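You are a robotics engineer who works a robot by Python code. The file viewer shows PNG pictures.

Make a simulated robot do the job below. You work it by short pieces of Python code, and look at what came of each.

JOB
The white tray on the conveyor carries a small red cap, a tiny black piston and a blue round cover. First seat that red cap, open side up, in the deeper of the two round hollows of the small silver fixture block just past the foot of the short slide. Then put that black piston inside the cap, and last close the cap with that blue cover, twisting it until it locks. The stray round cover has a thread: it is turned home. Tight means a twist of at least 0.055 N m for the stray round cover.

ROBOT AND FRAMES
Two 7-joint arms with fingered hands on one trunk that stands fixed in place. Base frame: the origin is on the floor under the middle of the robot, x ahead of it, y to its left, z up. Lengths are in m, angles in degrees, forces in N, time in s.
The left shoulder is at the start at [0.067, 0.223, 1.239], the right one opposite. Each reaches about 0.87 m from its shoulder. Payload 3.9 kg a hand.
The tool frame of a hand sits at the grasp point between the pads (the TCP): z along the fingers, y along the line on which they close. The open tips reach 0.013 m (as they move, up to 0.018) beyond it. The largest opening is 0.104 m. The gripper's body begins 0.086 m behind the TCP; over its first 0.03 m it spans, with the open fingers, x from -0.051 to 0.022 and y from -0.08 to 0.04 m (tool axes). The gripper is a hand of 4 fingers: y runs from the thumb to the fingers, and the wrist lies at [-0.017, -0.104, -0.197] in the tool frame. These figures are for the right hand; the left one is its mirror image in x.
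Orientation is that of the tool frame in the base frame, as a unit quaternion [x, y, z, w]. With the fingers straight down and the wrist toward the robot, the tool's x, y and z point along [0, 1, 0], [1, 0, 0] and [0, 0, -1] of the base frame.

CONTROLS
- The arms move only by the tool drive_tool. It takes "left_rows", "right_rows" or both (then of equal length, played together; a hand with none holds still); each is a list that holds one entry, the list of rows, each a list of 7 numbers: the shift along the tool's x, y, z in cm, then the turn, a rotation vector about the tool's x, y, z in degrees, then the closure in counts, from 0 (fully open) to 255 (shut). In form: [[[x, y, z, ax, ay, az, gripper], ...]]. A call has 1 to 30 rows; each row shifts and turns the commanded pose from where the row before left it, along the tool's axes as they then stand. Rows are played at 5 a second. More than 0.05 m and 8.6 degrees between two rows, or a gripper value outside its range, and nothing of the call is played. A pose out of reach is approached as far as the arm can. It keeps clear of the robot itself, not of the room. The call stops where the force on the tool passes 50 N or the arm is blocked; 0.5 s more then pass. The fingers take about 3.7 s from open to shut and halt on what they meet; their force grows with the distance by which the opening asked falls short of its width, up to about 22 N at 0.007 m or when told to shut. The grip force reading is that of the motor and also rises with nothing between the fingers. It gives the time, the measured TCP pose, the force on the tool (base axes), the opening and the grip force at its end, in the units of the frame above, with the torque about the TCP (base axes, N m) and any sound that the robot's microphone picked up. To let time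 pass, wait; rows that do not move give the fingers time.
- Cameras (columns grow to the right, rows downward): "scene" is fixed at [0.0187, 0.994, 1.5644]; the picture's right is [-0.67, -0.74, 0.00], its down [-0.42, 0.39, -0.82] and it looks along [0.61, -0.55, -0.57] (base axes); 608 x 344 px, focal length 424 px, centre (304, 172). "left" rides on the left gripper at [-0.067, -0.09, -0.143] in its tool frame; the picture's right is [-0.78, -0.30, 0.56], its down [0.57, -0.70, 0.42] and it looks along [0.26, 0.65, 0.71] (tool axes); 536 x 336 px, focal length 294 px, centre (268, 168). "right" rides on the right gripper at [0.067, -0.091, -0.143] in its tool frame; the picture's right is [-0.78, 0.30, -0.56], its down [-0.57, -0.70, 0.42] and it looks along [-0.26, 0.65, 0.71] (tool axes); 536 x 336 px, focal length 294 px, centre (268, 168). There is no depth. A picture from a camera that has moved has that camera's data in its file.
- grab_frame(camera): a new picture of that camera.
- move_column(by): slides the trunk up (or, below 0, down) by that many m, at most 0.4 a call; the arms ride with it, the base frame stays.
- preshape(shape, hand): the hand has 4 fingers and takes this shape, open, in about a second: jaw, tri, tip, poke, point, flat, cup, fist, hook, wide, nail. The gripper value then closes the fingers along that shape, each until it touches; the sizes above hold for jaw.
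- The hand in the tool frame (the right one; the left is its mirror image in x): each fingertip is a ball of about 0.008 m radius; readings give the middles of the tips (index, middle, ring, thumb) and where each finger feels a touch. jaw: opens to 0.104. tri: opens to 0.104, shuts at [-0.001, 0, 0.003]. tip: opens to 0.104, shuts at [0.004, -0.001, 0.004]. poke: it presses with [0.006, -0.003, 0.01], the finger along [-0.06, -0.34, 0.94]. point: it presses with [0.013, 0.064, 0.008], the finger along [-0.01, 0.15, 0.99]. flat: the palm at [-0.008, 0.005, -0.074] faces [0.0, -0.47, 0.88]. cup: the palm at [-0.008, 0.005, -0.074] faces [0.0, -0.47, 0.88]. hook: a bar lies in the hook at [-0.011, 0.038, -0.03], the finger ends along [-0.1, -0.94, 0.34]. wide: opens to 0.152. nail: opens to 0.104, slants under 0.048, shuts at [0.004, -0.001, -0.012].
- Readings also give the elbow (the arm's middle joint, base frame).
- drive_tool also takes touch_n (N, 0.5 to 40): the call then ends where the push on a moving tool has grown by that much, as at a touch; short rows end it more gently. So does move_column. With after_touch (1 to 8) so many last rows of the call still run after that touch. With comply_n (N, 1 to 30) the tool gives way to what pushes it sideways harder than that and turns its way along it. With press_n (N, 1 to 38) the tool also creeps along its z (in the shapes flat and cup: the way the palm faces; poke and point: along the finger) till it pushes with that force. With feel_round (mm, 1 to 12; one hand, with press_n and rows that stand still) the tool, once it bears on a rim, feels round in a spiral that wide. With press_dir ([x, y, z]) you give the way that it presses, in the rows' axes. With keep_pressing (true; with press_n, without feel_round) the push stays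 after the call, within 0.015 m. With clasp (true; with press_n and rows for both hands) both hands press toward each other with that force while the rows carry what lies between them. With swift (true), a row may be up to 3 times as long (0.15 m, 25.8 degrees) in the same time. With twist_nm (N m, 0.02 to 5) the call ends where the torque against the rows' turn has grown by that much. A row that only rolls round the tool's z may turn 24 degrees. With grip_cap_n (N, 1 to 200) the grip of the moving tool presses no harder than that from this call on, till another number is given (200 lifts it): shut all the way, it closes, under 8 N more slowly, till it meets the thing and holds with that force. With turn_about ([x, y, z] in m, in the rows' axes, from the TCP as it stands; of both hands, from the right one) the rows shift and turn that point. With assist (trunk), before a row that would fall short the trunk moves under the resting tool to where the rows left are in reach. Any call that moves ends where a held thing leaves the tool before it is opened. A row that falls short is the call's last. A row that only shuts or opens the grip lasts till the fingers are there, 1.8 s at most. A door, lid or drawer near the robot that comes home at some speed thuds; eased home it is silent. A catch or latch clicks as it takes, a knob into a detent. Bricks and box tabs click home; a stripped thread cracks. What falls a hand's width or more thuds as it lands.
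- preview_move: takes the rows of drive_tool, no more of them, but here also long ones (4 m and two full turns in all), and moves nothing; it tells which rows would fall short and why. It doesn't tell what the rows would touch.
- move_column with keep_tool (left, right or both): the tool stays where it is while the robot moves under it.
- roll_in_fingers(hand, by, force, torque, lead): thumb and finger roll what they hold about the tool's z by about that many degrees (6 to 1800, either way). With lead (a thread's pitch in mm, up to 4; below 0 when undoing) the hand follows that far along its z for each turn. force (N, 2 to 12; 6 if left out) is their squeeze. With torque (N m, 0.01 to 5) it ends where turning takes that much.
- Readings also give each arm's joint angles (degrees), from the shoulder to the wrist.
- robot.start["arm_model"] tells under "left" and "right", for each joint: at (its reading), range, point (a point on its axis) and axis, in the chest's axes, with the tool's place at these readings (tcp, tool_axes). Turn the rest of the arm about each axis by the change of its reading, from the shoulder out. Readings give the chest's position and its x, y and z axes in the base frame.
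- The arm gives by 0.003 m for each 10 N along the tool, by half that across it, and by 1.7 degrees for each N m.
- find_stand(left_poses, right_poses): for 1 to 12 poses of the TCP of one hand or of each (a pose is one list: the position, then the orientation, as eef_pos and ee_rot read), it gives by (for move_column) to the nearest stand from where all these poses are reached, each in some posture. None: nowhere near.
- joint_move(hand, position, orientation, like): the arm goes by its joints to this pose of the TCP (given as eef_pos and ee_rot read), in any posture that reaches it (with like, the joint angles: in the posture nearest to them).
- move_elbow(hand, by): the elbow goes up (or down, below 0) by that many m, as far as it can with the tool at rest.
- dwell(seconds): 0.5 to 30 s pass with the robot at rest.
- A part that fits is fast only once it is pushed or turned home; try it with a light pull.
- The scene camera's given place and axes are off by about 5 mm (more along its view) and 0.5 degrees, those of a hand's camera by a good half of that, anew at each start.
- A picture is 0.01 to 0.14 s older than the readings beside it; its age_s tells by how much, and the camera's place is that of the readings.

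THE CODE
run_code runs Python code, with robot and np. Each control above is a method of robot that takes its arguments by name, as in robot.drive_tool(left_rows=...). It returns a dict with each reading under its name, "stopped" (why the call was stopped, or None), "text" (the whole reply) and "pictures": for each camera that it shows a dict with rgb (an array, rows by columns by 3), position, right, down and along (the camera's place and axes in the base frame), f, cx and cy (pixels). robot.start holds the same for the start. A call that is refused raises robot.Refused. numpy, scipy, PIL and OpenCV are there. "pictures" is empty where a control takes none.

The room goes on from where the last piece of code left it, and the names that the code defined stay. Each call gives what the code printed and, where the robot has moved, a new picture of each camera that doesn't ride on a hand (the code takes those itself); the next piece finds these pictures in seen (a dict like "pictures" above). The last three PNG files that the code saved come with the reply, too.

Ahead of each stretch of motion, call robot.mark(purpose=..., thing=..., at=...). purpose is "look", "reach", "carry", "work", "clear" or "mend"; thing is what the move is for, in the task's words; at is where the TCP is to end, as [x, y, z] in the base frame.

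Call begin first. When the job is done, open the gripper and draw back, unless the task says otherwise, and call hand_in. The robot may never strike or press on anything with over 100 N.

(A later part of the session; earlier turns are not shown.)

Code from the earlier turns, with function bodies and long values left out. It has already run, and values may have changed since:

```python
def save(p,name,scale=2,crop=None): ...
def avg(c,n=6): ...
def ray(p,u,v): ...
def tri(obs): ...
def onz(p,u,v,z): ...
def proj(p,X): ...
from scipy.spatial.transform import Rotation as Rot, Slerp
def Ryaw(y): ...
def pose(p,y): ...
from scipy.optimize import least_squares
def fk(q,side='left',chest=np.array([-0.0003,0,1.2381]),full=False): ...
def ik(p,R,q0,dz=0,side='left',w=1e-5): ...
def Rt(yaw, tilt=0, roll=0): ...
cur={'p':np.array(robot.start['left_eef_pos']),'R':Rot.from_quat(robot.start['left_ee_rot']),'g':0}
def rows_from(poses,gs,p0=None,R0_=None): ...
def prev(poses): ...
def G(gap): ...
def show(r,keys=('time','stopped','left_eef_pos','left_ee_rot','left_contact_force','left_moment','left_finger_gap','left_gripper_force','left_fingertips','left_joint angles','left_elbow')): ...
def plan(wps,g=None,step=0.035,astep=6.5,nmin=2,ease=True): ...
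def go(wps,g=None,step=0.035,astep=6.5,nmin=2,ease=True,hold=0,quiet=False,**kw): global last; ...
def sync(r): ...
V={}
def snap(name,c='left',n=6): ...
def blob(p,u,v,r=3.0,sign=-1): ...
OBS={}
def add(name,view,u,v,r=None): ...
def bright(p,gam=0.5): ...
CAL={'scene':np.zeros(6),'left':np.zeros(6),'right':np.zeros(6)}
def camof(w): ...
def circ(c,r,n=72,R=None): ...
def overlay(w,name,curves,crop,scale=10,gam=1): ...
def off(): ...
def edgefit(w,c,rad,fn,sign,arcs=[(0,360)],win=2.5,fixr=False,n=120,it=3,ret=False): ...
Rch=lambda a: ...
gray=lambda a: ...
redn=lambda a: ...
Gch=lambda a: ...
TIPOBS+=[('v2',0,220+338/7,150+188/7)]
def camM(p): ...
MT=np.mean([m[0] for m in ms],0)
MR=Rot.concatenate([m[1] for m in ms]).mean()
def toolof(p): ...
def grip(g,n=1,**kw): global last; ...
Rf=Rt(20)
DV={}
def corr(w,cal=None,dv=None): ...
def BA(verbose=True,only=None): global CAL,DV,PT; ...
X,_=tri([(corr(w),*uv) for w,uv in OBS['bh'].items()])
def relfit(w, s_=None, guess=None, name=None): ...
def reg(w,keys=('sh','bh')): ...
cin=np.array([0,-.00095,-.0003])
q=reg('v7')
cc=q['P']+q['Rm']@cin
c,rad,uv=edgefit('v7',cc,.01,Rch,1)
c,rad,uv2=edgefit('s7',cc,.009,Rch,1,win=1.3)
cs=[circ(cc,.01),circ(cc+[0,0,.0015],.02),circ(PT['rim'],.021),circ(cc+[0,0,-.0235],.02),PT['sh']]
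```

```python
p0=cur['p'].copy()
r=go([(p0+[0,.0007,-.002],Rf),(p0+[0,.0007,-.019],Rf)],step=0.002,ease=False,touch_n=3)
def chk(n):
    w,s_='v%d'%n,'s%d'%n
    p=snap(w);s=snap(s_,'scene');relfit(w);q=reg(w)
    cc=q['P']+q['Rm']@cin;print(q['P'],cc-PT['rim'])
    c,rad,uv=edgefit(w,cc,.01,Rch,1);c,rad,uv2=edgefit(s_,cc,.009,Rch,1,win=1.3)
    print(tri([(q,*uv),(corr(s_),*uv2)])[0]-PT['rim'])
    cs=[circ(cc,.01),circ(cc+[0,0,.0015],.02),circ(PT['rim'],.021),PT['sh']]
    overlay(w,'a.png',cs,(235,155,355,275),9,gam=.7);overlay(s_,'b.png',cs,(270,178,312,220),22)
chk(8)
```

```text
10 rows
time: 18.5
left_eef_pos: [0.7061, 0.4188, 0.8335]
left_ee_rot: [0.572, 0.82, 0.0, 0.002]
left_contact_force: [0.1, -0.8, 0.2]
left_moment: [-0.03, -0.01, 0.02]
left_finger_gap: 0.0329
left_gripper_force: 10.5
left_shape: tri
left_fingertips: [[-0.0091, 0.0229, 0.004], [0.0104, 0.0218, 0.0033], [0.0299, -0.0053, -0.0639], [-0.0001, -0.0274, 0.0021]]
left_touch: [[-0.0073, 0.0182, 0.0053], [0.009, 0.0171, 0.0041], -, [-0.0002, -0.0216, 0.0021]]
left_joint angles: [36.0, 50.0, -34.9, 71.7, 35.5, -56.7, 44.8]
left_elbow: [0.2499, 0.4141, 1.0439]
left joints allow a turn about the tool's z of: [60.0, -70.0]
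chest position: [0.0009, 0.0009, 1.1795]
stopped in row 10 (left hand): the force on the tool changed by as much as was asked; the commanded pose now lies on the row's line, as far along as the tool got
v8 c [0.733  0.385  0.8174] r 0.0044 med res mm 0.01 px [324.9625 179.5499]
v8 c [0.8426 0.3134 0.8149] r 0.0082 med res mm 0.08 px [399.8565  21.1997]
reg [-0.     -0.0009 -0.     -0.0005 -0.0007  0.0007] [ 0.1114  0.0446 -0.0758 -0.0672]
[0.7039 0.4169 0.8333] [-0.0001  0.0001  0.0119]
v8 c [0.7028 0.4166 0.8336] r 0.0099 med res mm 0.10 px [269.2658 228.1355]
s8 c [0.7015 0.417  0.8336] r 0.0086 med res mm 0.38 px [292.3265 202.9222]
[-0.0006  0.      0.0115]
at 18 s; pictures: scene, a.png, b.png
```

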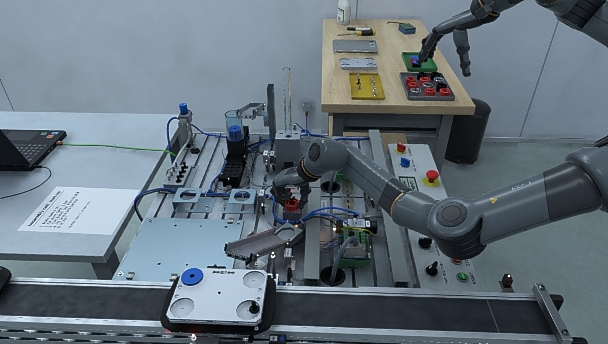

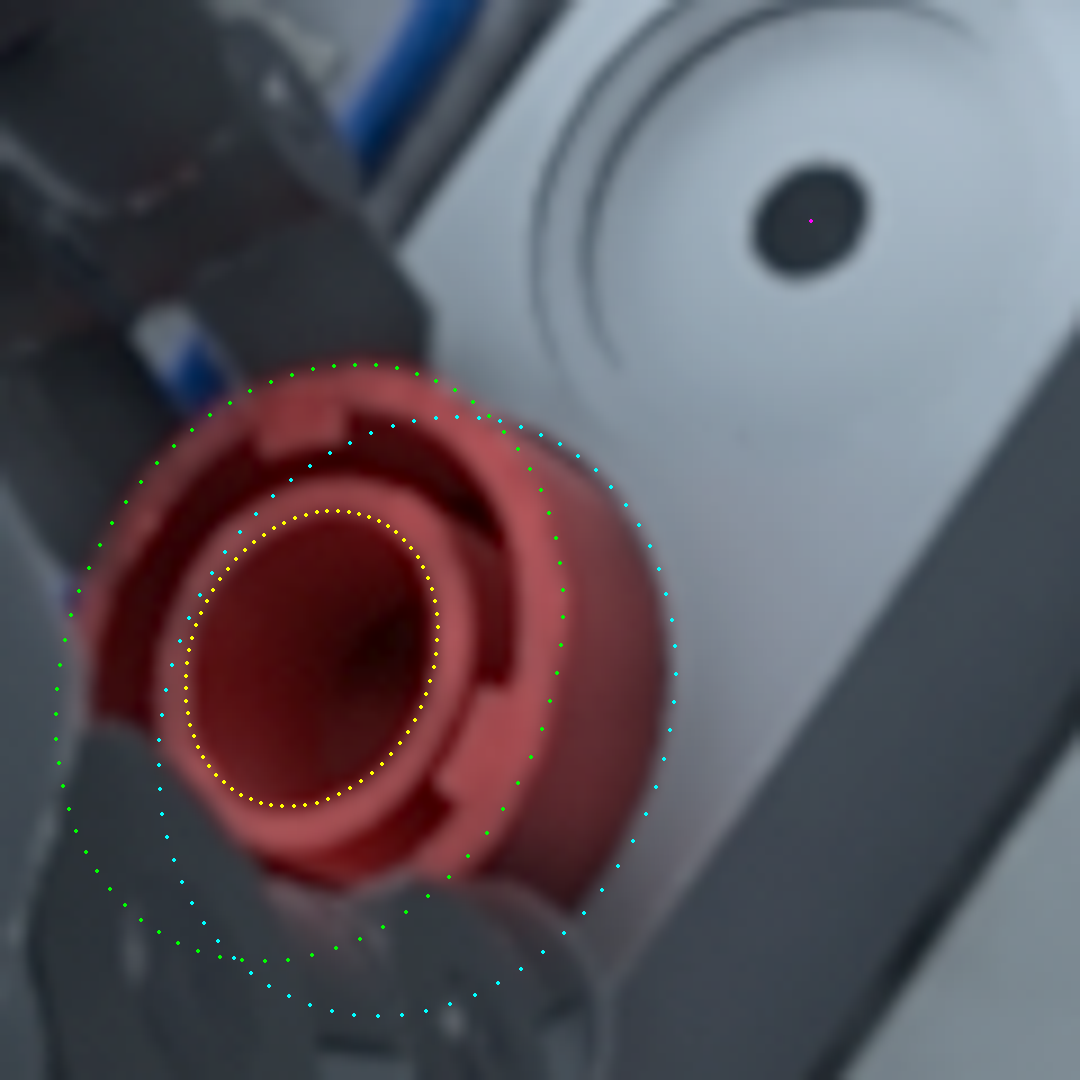

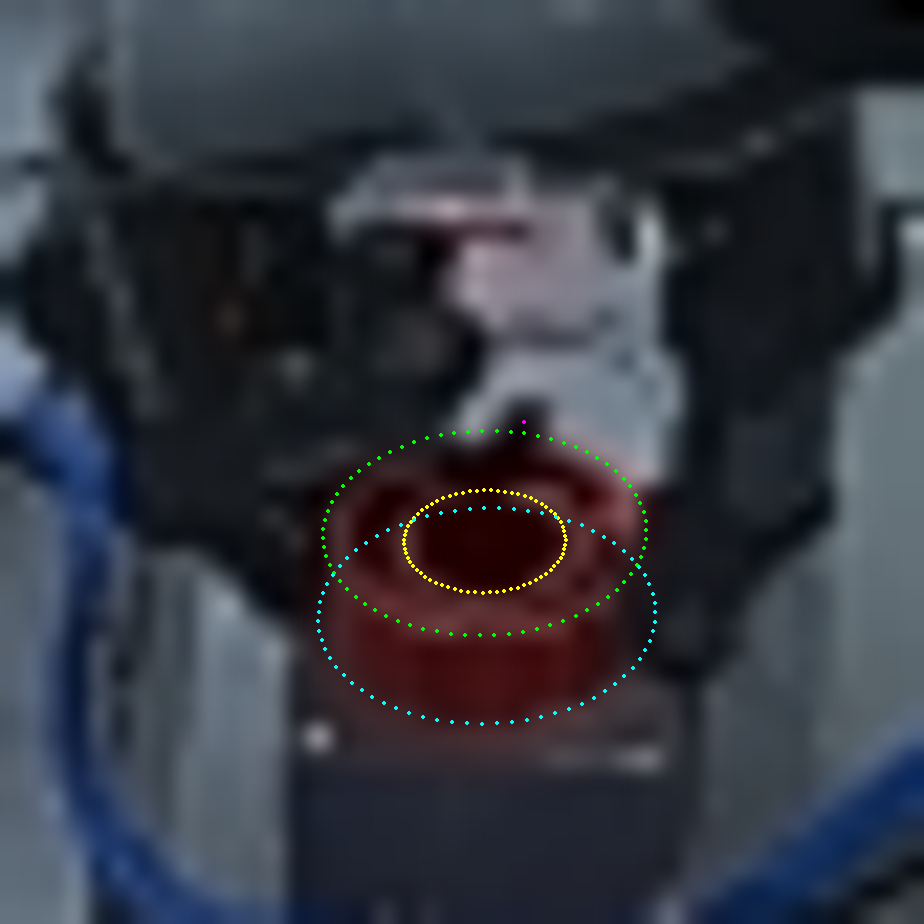

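```python
robot.mark(purpose='work',thing='red cap',at=[0.704,0.417,0.832])
r=robot.drive_tool(left_rows=[[[0,0,0,0,0,0,255]]*4],press_n=5);last=r;sync(r);show(r)
chk(9)
```

```text
time: 19.4
left_eef_pos: [0.7063, 0.4187, 0.8332]
left_ee_rot: [0.573, 0.82, 0.002, 0.004]
left_contact_force: [0.4, 0.2, 4.8]
left_mean force: [0.15, 0.15, 3.05]
left_moment: [0.0, -0.09, -0.01]
left_finger_gap: 0.0332
left_gripper_force: 10.0
left_shape: tri
left_fingertips: [[-0.0091, 0.0229, 0.004], [0.0104, 0.0218, 0.0033], [0.0299, -0.0053, -0.0639], [-0.0001, -0.0274, 0.0021]]
left_touch: [[-0.0087, 0.0199, 0.0078], [0.0088, 0.0168, 0.0043], -, [0.0002, -0.0204, 0.0026]]
left_joint angles: [36.0, 49.8, -34.9, 71.6, 35.2, -56.4, 44.9]
left_elbow: [0.2522, 0.4109, 1.044]
left joints allow a turn about the tool's z of: [60.0, -70.0]
chest position: [-0.0014, 0.001, 1.1796]
v9 c [0.7332 0.3835 0.8174] r 0.0045 med res mm 0.01 px [324.7403 179.8726]
v9 c [0.843  0.3119 0.8149] r 0.0082 med res mm 0.10 px [400.0494  21.7329]
reg [-0.0002  0.0005 -0.     -0.0001 -0.0003  0.0007] [ 0.029   0.0374 -0.0607 -0.0178]
[0.7041 0.4167 0.833 ] [ 0.0001 -0.0001  0.0116]
v9 c [0.7028 0.4165 0.8333] r 0.0100 med res mm 0.11 px [269.0926 228.4523]
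s9 c [0.7014 0.4167 0.8333] r 0.0088 med res mm 0.21 px [292.4194 202.9757]
[-0.0007 -0.0002  0.0113]
at 19 s; pictures: scene, a.png, b.png
```

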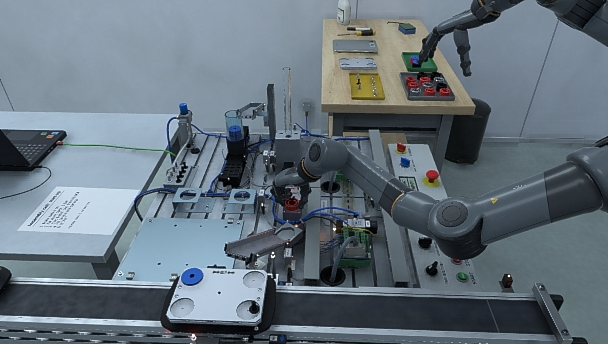

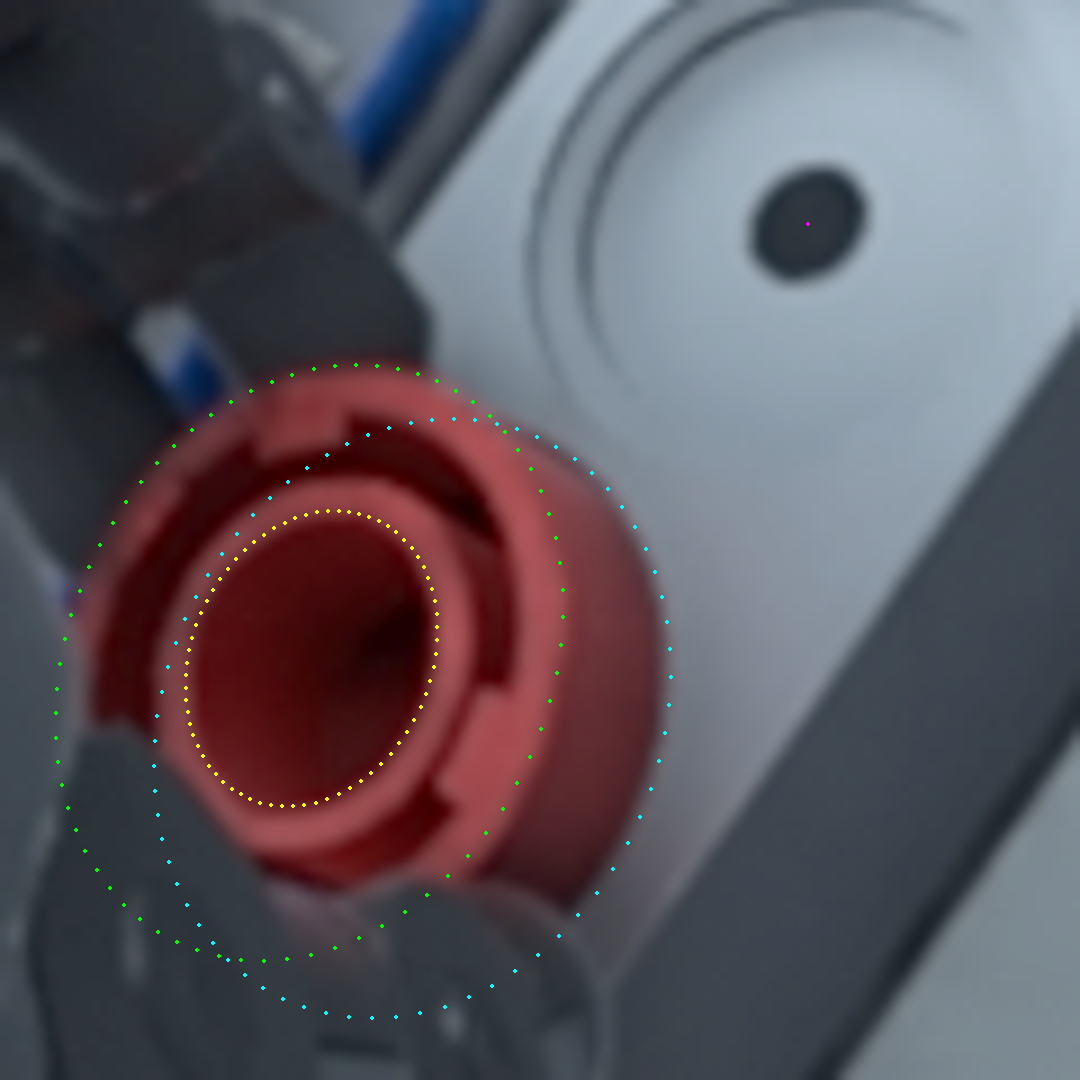

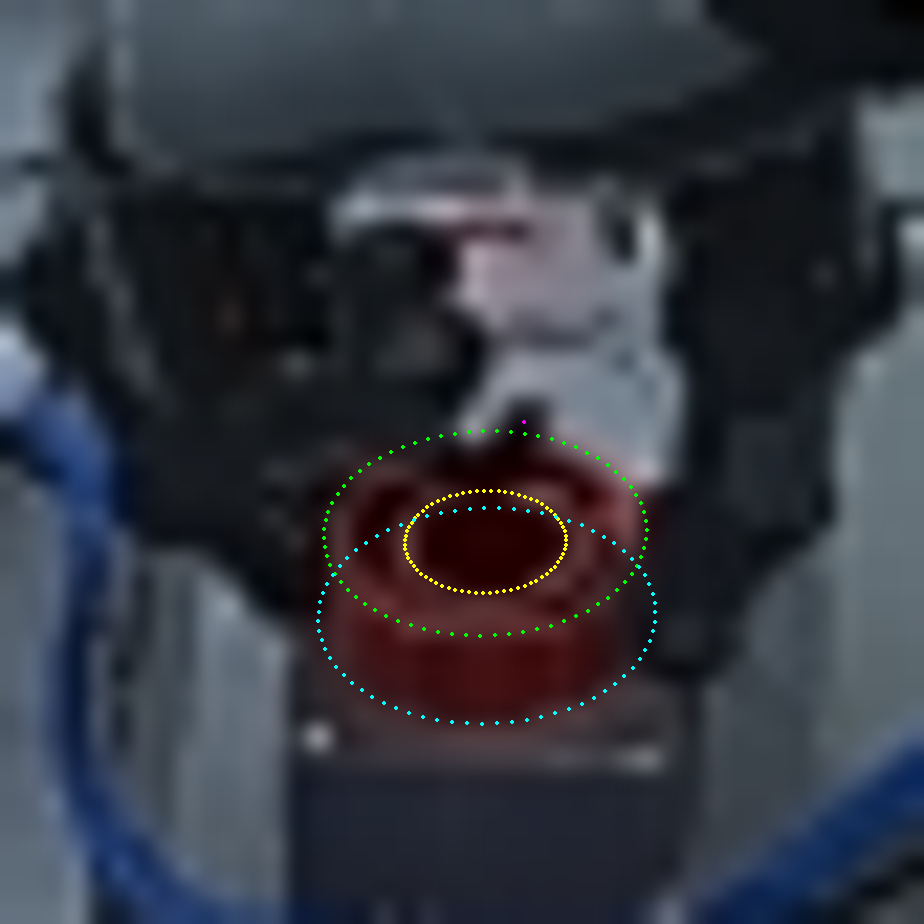

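```python
cur['p']=corr('v9')['P']+[.0008,.001,.0];cur['R']=Rf
robot.mark(purpose='clear',thing='red cap',at=[0.69,0.435,0.90])
r=go([(cur['p']+[0,0,.0006],Rf)],g=G(0.048),nmin=1,hold=1)
p=snap('v10');s=snap('s10','scene')
```

```text
2 rows
time: 21.1
left_eef_pos: [0.7046, 0.4178, 0.8304]
left_ee_rot: [0.572, 0.82, 0.0, 0.001]
left_contact_force: [0.1, -0.2, 1.5]
left_moment: [-0.01, 0.05, 0.02]
left_finger_gap: 0.0472
left_gripper_force: 6.9
left_shape: tri
left_fingertips: [[-0.01, 0.0338, 0.0044], [0.0114, 0.0324, 0.0038], [0.0305, -0.0062, -0.0552], [0.0001, -0.0291, 0.003]]
left_touch: [[-0.011, 0.0316, 0.0103], -, -, [0.0002, -0.0276, 0.0101]]
left_joint angles: [36.0, 49.7, -34.9, 71.4, 35.3, -56.6, 44.8]
left_elbow: [0.2533, 0.413, 1.0456]
left joints allow a turn about the tool's z of: [60.0, -70.0]
chest position: [-0.0009, 0.0013, 1.1795]
at 21 s; pictures: scene
```

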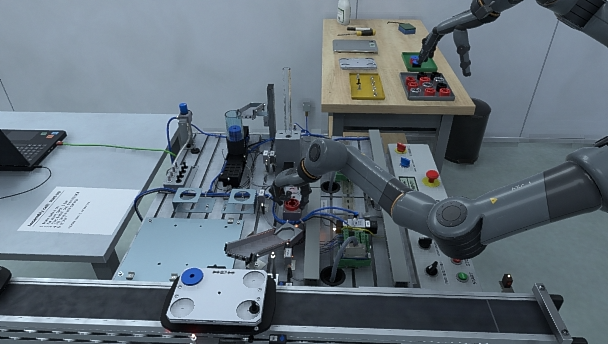

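```python
P,R=toolof(V['v10']);print(P,(Rf.inv()*R).as_rotvec(degrees=True))
cur['p']=P+[.0008,.001,0]
r=go([(cur['p']+[0,0,.025],Rf),([.69,.433,.895],Rt(23))],step=0.02)
p=snap('v11');s=snap('s11','scene');rr=snap('r11','right');save(p,'c.png',2.5)
relfit('v11');q=reg('v11')
cc=PT['rim']+[0,0,.0097]
for w,r_,win in [('v11',.01,2.5),('s11',.009,1.3),('r11',.0095,2)]:
    c,rad,uv=edgefit(w,cc,r_,Rch,1,win=win);add('capf',w,*uv)
X,e=tri([(corr(w),*uv) for w,uv in OBS['capf'].items()]);print(X,e,X-PT['rim'])
cs=[circ(cc,.01),circ(cc+[0,0,.0015],.02),circ(PT['rim'],.021),PT['sh']]
u,v=proj(q,cc).astype(int)
overlay('v11','a.png',cs,(u-45,v-45,u+45,v+45),11,gam=.7);overlay('r11','b.png',cs,(0,50,90,130),11)
```

```text
[0.7038 0.4166 0.8305] [-0.1077 -0.261  -0.2663]
5 rows
time: 22.3
left_eef_pos: [0.7027, 0.4198, 0.8646]
left_ee_rot: [0.567, 0.824, 0.001, -0.003]
left_contact_force: [-0.1, -0.3, 0.1]
left_moment: [0.01, -0.01, 0.0]
left_finger_gap: 0.0471
left_gripper_force: 0.0
left_shape: tri
left_fingertips: [[-0.0106, 0.0311, 0.0041], [0.0114, 0.0324, 0.0038], [0.0298, -0.0069, -0.0544], [0.0003, -0.0334, 0.0033]]
left_joint angles: [36.6, 52.1, -33.1, 75.4, 36.6, -61.3, 44.7]
left_elbow: [0.2463, 0.4213, 1.0539]
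left joints allow a turn about the tool's z of: [70.0, -80.0]
chest position: [-0.0007, -0.0004, 1.1792]
stopped in row 3 (left hand): the held thing left the tool; the commanded pose is now the measured one
v11 c [0.7341 0.3839 0.8174] r 0.0045 med res mm 0.00 px [346.6453 193.2614]
v11 c [0.8442 0.3124 0.8149] r 0.0082 med res mm 0.01 px [413.4848  47.1355]
reg [-0.001   0.0002 -0.0003  0.      0.0002 -0.    ] [ 0.0125  0.0837 -0.013  -0.0216]
v11 c [0.7036 0.4164 0.8315] r 0.0098 med res mm 0.07 px [299.8255 236.8298]
s11 c [0.7035 0.417  0.8315] r 0.0082 med res mm 0.34 px [291.8434 203.1974]
r11 c [0.7026 0.4159 0.8315] r 0.0093 med res mm 0.13 px [26.9986 88.8775]
[0.7037 0.4166 0.8308] [0.0002, 0.0004, 0.0006] [0.0006 0.     0.0091]
at 22 s; pictures: scene, c.png, a.png, b.png
```

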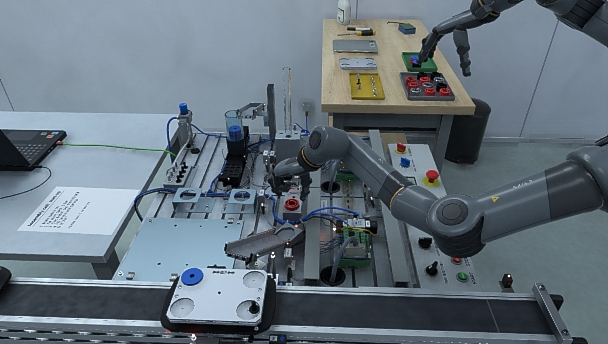

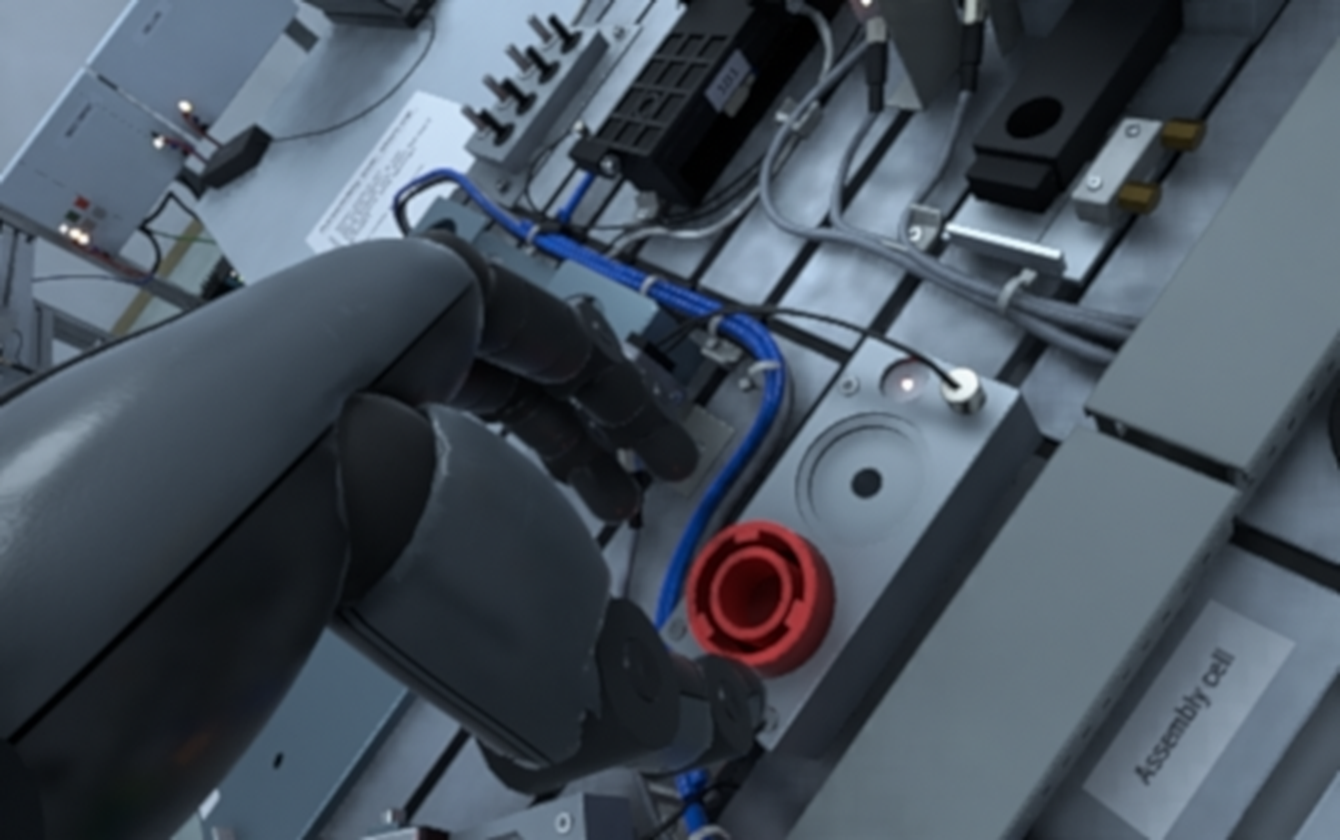

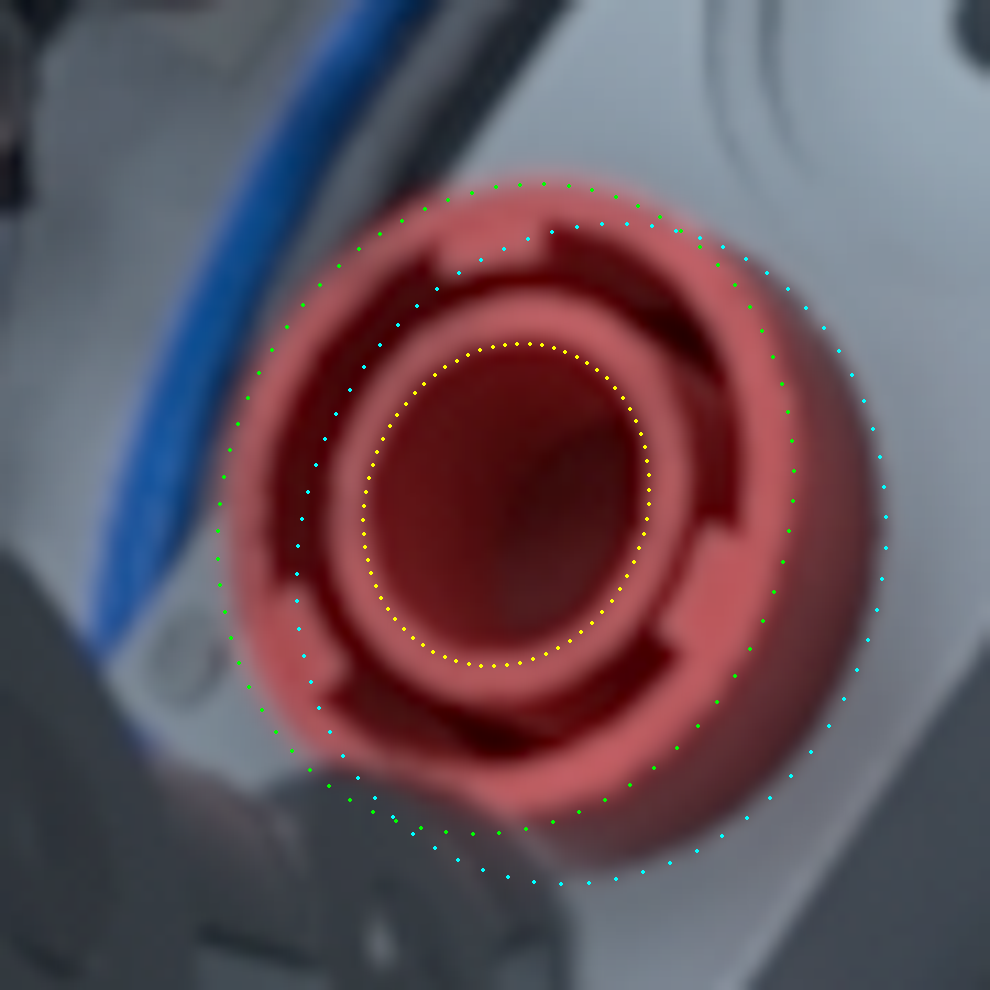

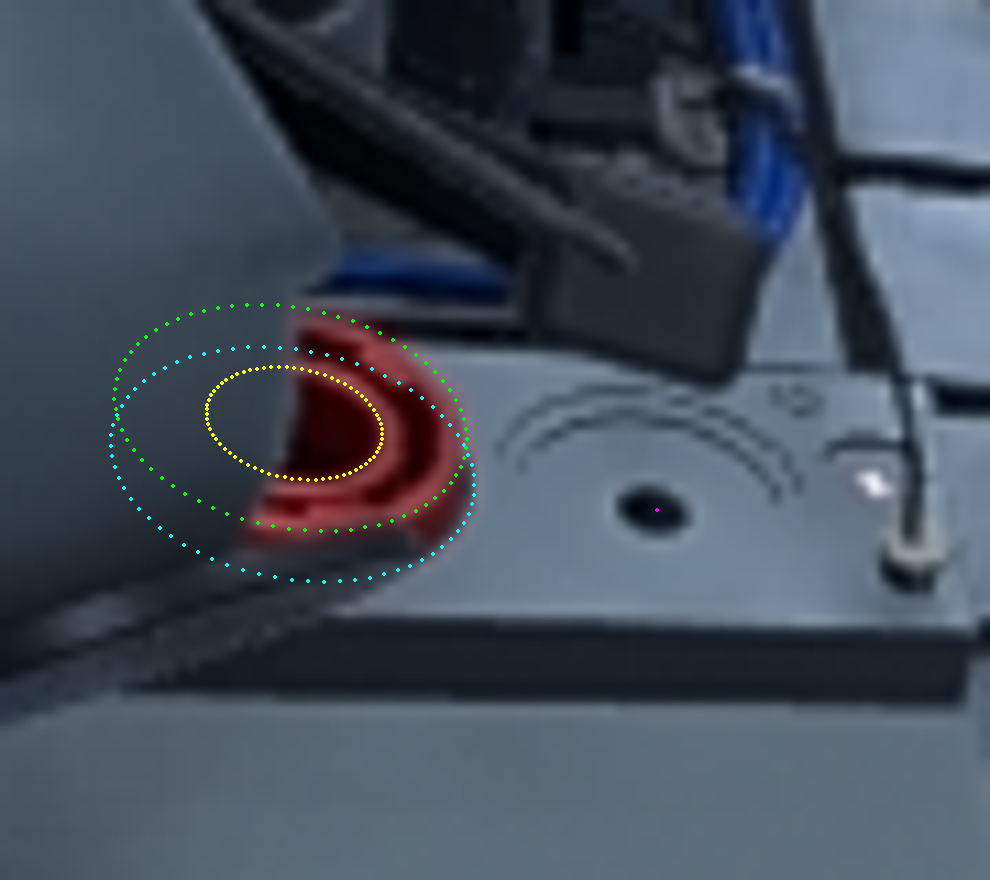

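```python
del OBS['capf']['r11']
PT['capf']=tri([(corr(w),*uv) for w,uv in OBS['capf'].items()])[0];print(PT['capf'],PT['tc'],PT['pocket'],PT['covh'])
zf=0.946
c,rad,uv=edgefit('s11',onz(corr('s11'),254.3,309,zf+.002),.009,gray,1,win=1.5,arcs=[(30,250)])
pc=c.copy()
cs=[circ([pc[0],pc[1],zf],rad,30),circ([pc[0],pc[1],zf+.004],rad,30),circ([pc[0],pc[1],zf+.023],.0035,16)]
overlay('s11','a.png',cs,(232,293,268,323),28,gam=.6)
save(bright(V['s11'],.5),'b.png',28,(232,293,268,323))
```

```text
[0.7038 0.4167 0.8311] [0.4914 0.7752 0.9499] [0.5086 0.8397 0.9462] [0.556  0.792  0.9543]
s11 c [0.421  0.7489 0.948 ] r 0.0094 med res mm 0.11 px [254.4658 309.2697]
at 22 s; pictures: a.png, b.png
```

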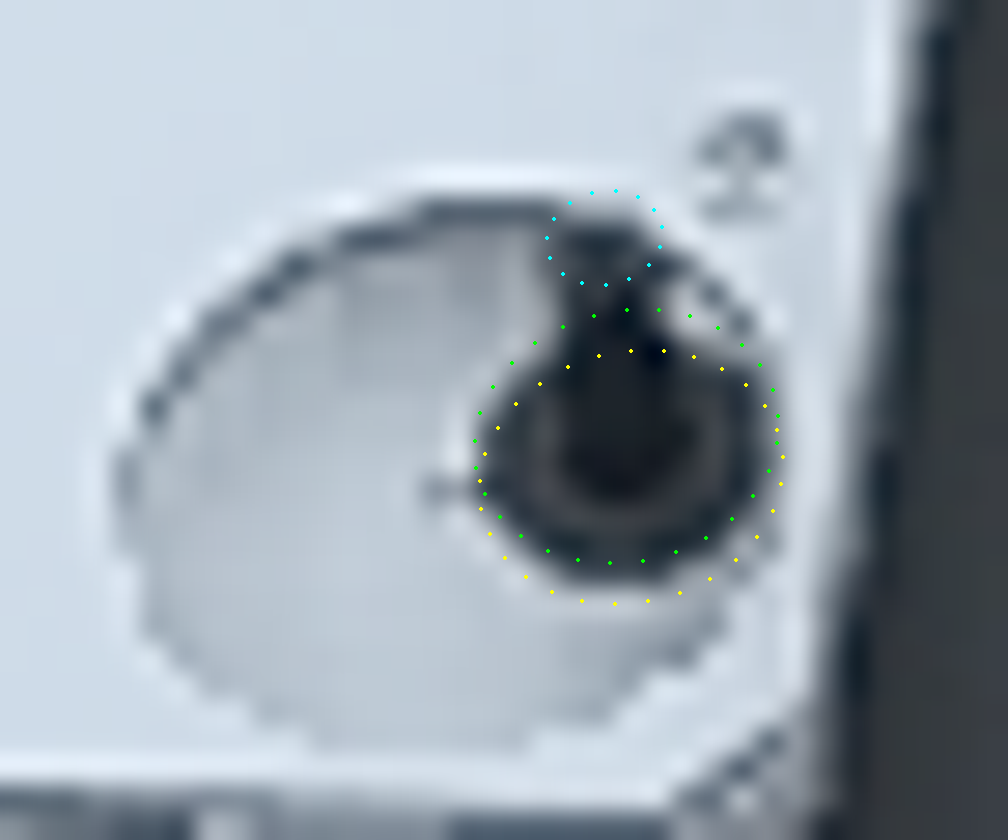

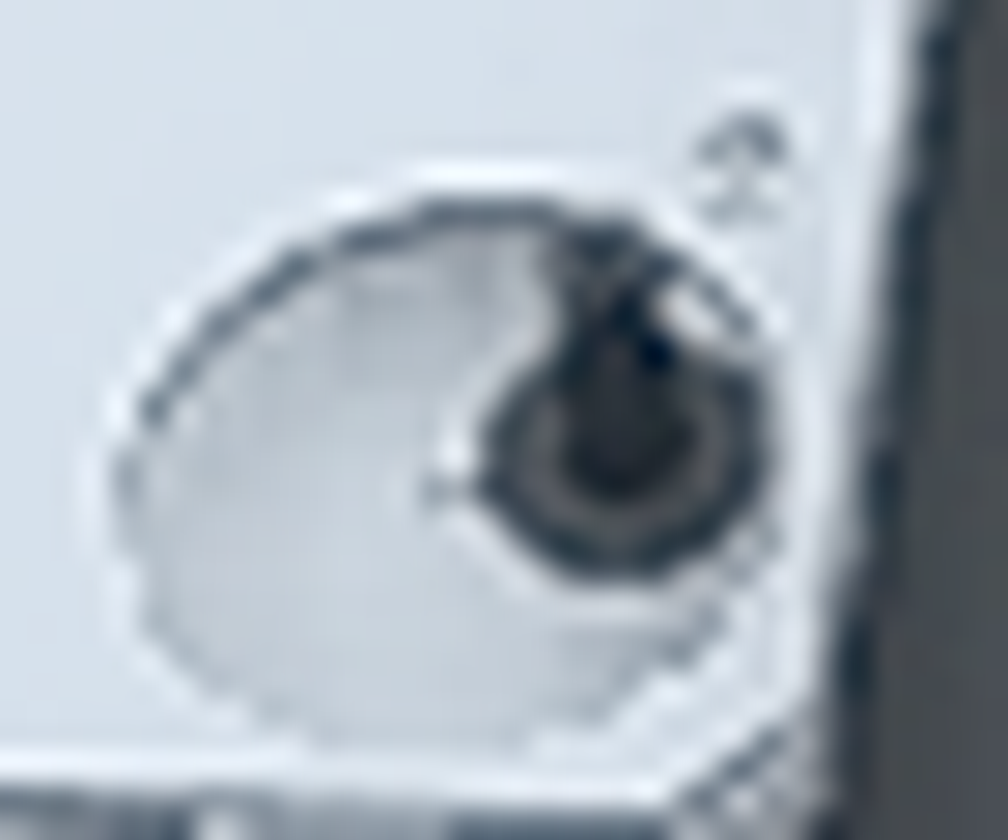

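```python
robot.mark(purpose='reach',thing='black piston',at=[0.419,0.751,0.967])
r=robot.preshape(shape='tip',hand='left');last=r;show(r)
P,R=toolof(snap('v12',n=1));cur['p']=P;cur['R']=R;cur['g']=0;print(P)
Rp=Rt(50);pc=np.array([.421,.7487,.967]);pin=np.array([-.003,-.001,0])
tg=pc-Rp.apply(pin);tg[2]=1.005
wps=[([.685,.44,.915],Rt(23)),([.60,.545,1.0],Rt(33)),([.46,.705,1.025],Rt(47)),(tg,Rp)]
r=go(wps,g=G(0.032),step=0.035)
p=snap('v13');s=snap('s13','scene');save(p,'c.png',2.5)
cs=[circ([pc[0],pc[1],zf],.009,30),circ([pc[0],pc[1],zf+.004],.009,30),circ([pc[0],pc[1],zf+.021],.0035,16)]
overlay('v13','a.png',cs,(240,180,350,290),9,gam=.6)
```

```text
time: 23.2
left_eef_pos: [0.7029, 0.4195, 0.8647]
left_ee_rot: [0.568, 0.823, 0.0, -0.003]
left_contact_force: [0.6, -0.9, 0.5]
left_moment: [-0.01, 0.0, 0.0]
left_finger_gap: 0.1022
left_gripper_force: 0.0
left_shape: tip
left_fingertips: [[-0.0113, 0.057, 0.0031], [0.0112, -0.0026, -0.0424], [0.0298, -0.0069, -0.0544], [-0.0004, -0.0584, 0.0019]]
left_joint angles: [36.7, 52.1, -33.1, 75.4, 36.7, -61.3, 44.7]
left_elbow: [0.2463, 0.4213, 1.0539]
chest position: [-0.0006, -0.0004, 1.1792]
[0.703  0.4187 0.8653]
19 rows
time: 27.5
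left_eef_pos: [0.4189, 0.7538, 1.0056]
left_ee_rot: [0.341, 0.94, -0.001, 0.0]
left_contact_force: [-0.4, -0.3, 0.3]
left_moment: [0.01, 0.0, 0.04]
left_finger_gap: 0.0347
left_gripper_force: 0.1
left_shape: tip
left_fingertips: [[-0.0078, 0.0227, 0.004], [0.0112, -0.0033, -0.0452], [0.0298, -0.0069, -0.0544], [-0.0004, -0.0249, 0.0034]]
left_joint angles: [-17.5, 75.4, 29.9, 85.6, 55.0, -70.4, 34.9]
left_elbow: [0.0456, 0.5061, 1.1204]
left joints allow a turn about the tool's z of: [70.0, -100.0]
chest position: [-0.0011, 0.0007, 1.1807]
at 27 s; pictures: scene, c.png, a.png
```

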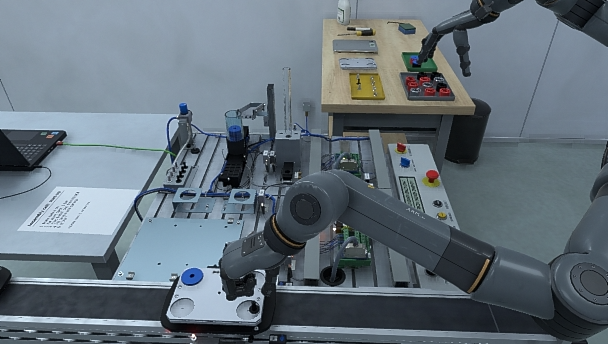

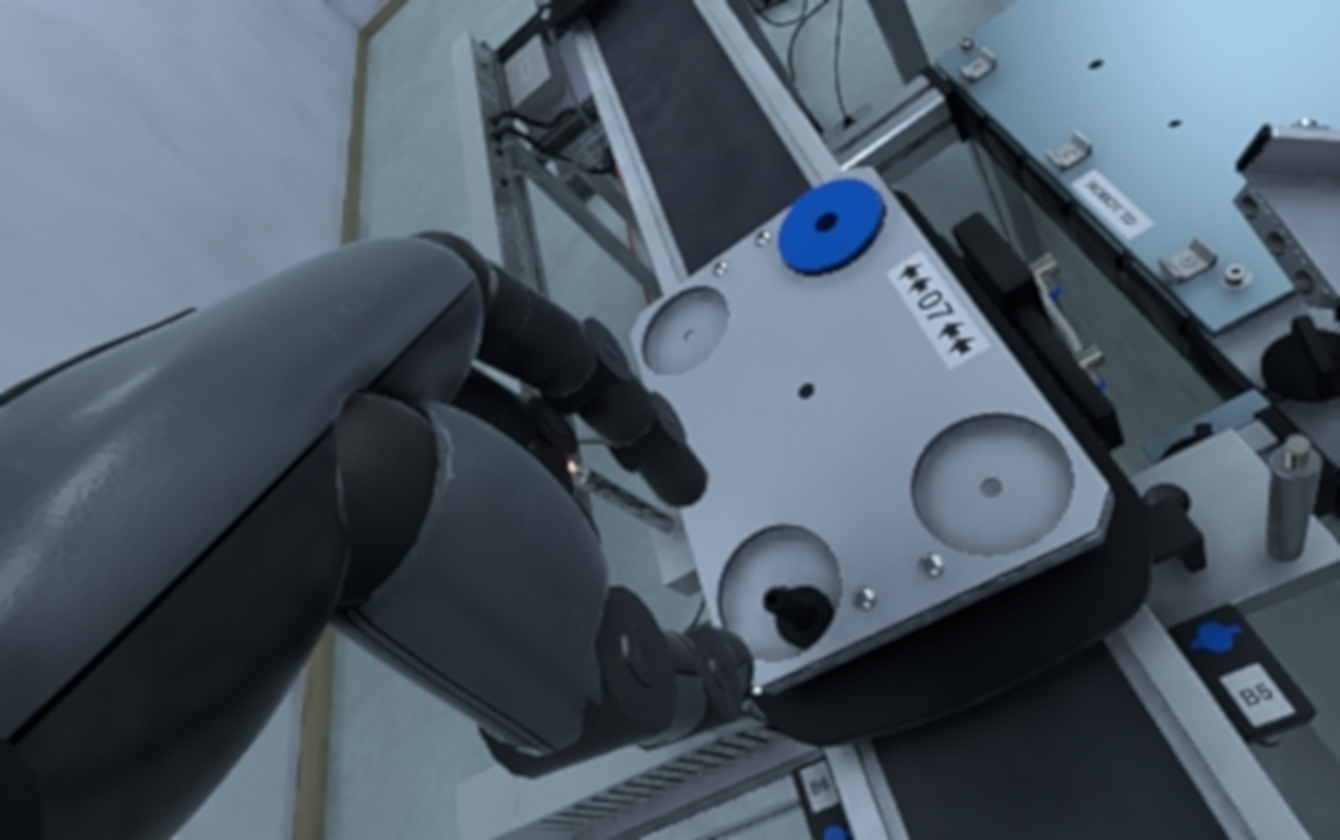

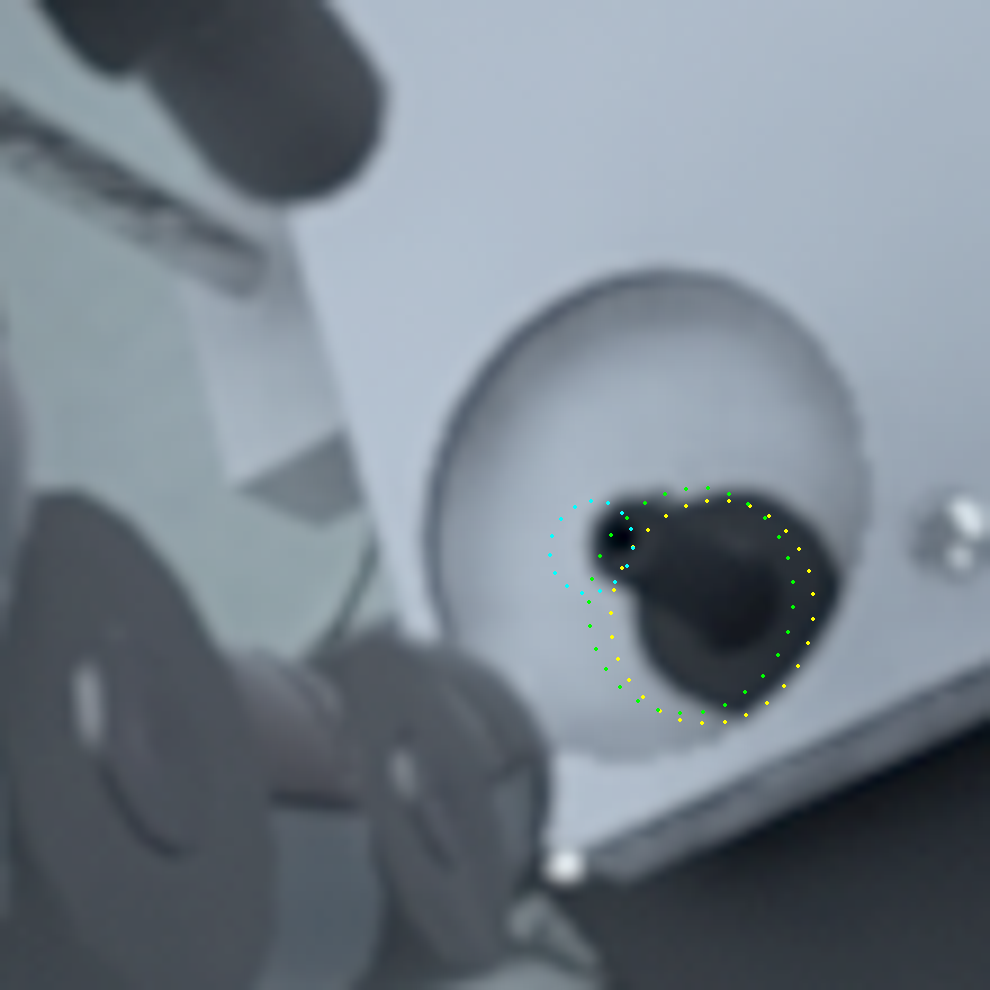

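```python
add('tc','v13',806/2.5,391/2.5,5);add('covh','v13',826/2.5,222/2.5,6);add('h1','v13',1096/2.5,64/2.5,4);add('h2','v13',1175/2.5,124/2.5,4)
add('pocket','v13',690/2.5,335/2.5)
add('pk2','v13',991/2.5,487/2.5,6)
TIPOBS+=[('v13',0,240+293/9,180+110/9)]
BA(only=['v13'])
q=corr('v13');print(q['P'],toolof(V['v13'])[0],cur['p'])
save(bright(V['v13'],.45),'a.png',24,(298,226,340,268))
save(bright(V['s13'],.5),'b.png',12,(215,262,285,328))
save(bright(V['v13'],.6),'c.png',16,(302,62,364,118))
```

```text
tc v13 0.2 0.05
covh v13 0.2 0.14
h1 v13 -0.03 0.23
h2 v13 -0.01 -0.06
pk2 v13 0.17 -0.04
tc [0.491  0.7748 0.9503] {'S': [-0.13, -0.01], 'v1': [-0.07, 0.15], 'v13': [0.08, -0.06]}
covh [0.5554 0.7915 0.9547] {'S': [-0.06, -0.1], 'v1': [0.07, 0.03], 'v2': [0.05, 0.06], 'v13': [-0.1, -0.03]}
pocket [0.5081 0.8389 0.9464] {'S': [0.26, 0.12], 'v1': [0.05, -0.27], 'L': [0.21, -0.07], 'v13': [-0.28, 0.01]}
h1 [0.777  0.7778 0.8001] {'S': [-0.03, -0.02], 'v1': [-0.02, -0.03], 'v2': [-0.03, 0.05], 'v13': [0.05, -0.0]}
h2 [0.7292 0.7299 0.8   ] {'S': [0.07, 0.04], 'v1': [-0.03, -0.04], 'v2': [-0.01, -0.09], 'v13': [0.01, 0.08]}
[-0.0007  0.0007  0.002   0.0024  0.0046  0.0018] {'v13': array([-0.0001,  0.0012,  0.0007])}
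[0.4185 0.7544 1.0052] [0.4186 0.7533 1.0045] [0.4193 0.7514 1.005 ]
at 27 s; pictures: a.png, b.png, c.png
```

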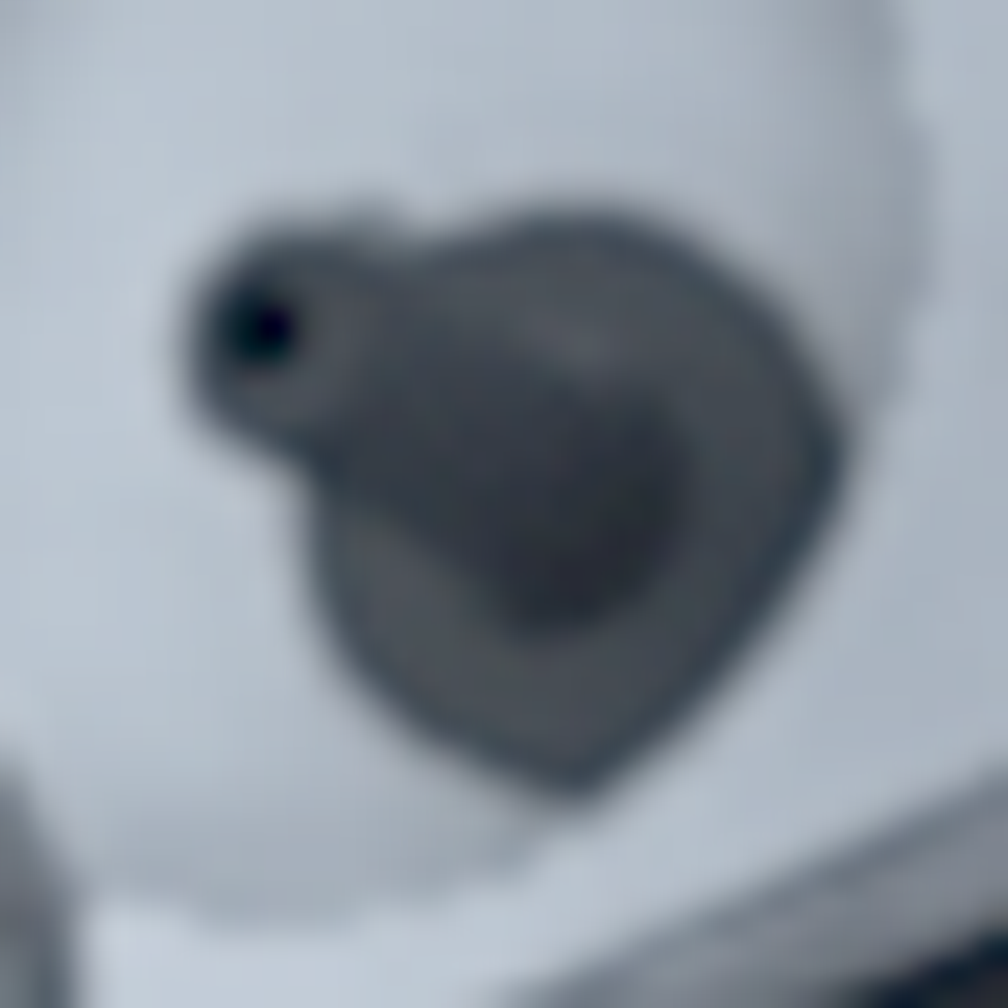

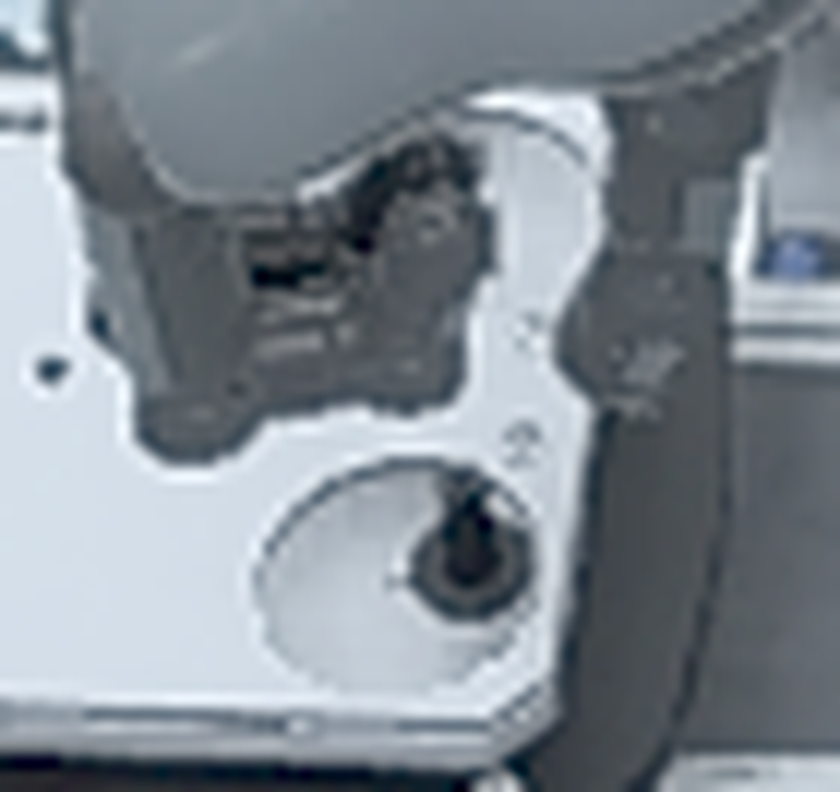

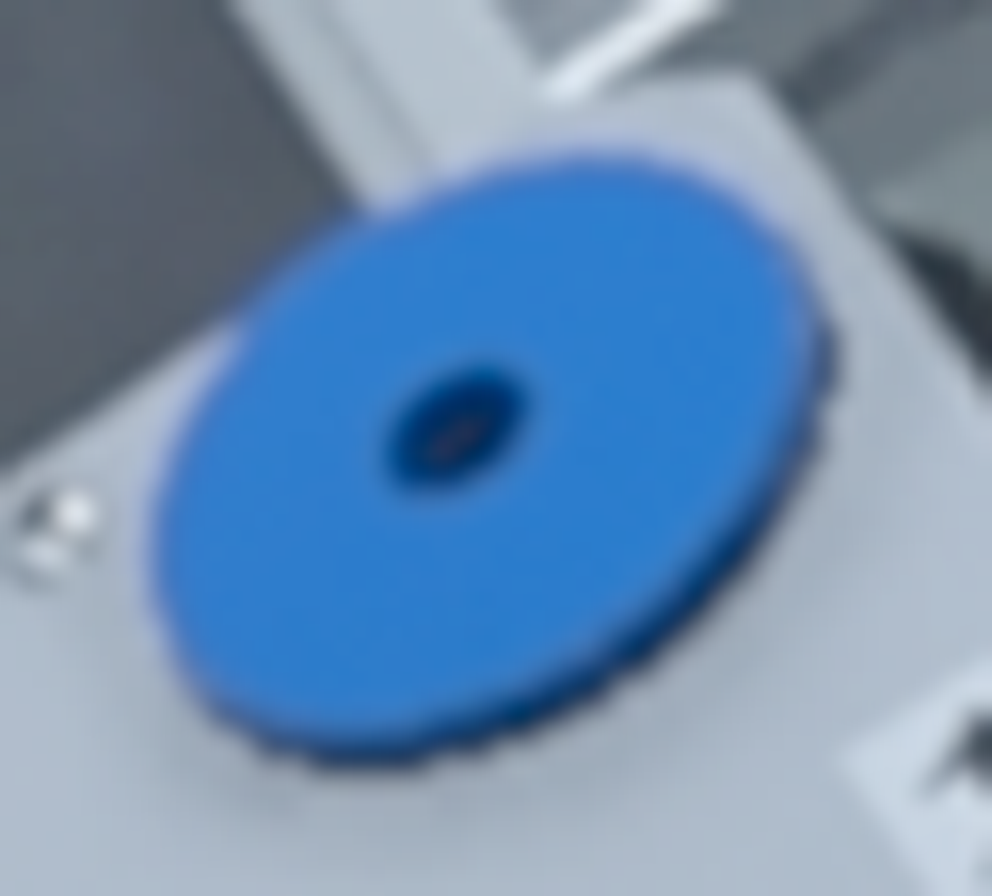

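```python
sq=corr('s13')
top=tri([(q,309.5,240.0),(sq,253.4,302.6)]);disc=tri([(q,320.5,246.0),(sq,254.3,309.1)]);print(top,disc)
c,rad,uv=edgefit('v13',disc[0],.008,gray,1,win=2,arcs=[(110,170),(-10,30)])
c,rad,uv=edgefit('v13',top[0],.0033,gray,1,win=2,arcs=[(30,170)])
pc=(top[0]+disc[0])/2
cs=[circ([pc[0],pc[1],zf],.0082,30),circ([pc[0],pc[1],disc[0][2]],.0082,30),circ([pc[0],pc[1],top[0][2]],.0035,16),circ([pc[0],pc[1],disc[0][2]],.005,30)]
overlay('v13','a.png',cs,(298,226,340,268),22,gam=.5);overlay('s13','b.png',cs,(240,295,268,323),30,gam=.6)
Bl=lambda a:a[...,2]-a[...,0]
for w in ['v1','v13','S']:
    edgefit(w,PT['covh'],.02,Bl,-1,win=2.5);edgefit(w,PT['covh'],.004,lambda a:a[...,2],1,win=1.5)
```

```text
(array([0.4221, 0.7485, 0.9658]), [0.0003, 0.0003]) (array([0.422 , 0.7484, 0.9483]), [0.0004, 0.0004])
v13 c [0.4223 0.7482 0.9483] r 0.0088 med res mm 0.04 px [321.0759 246.3317]
v13 c [0.4223 0.7483 0.9658] r 0.0035 med res mm 0.00 px [310.0531 240.2239]
v1 c [0.555  0.7907 0.9547] r 0.0194 med res mm 0.14 px [302.7804 163.8552]
v1 c [0.5554 0.7915 0.9547] r 0.0037 med res mm 0.03 px [302.3035 163.4214]
v13 c [0.5547 0.7907 0.9547] r 0.0196 med res mm 0.09 px [331.0145  89.5525]
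v13 c [0.5553 0.7915 0.9547] r 0.0040 med res mm 0.02 px [330.5016  88.9784]
S c [0.5545 0.792  0.9547] r 0.0193 med res mm 0.16 px [191.8395 276.1661]
S c [0.5552 0.7915 0.9547] r 0.0040 med res mm 0.16 px [191.8355 275.8034]
at 27 s; pictures: a.png, b.png
```

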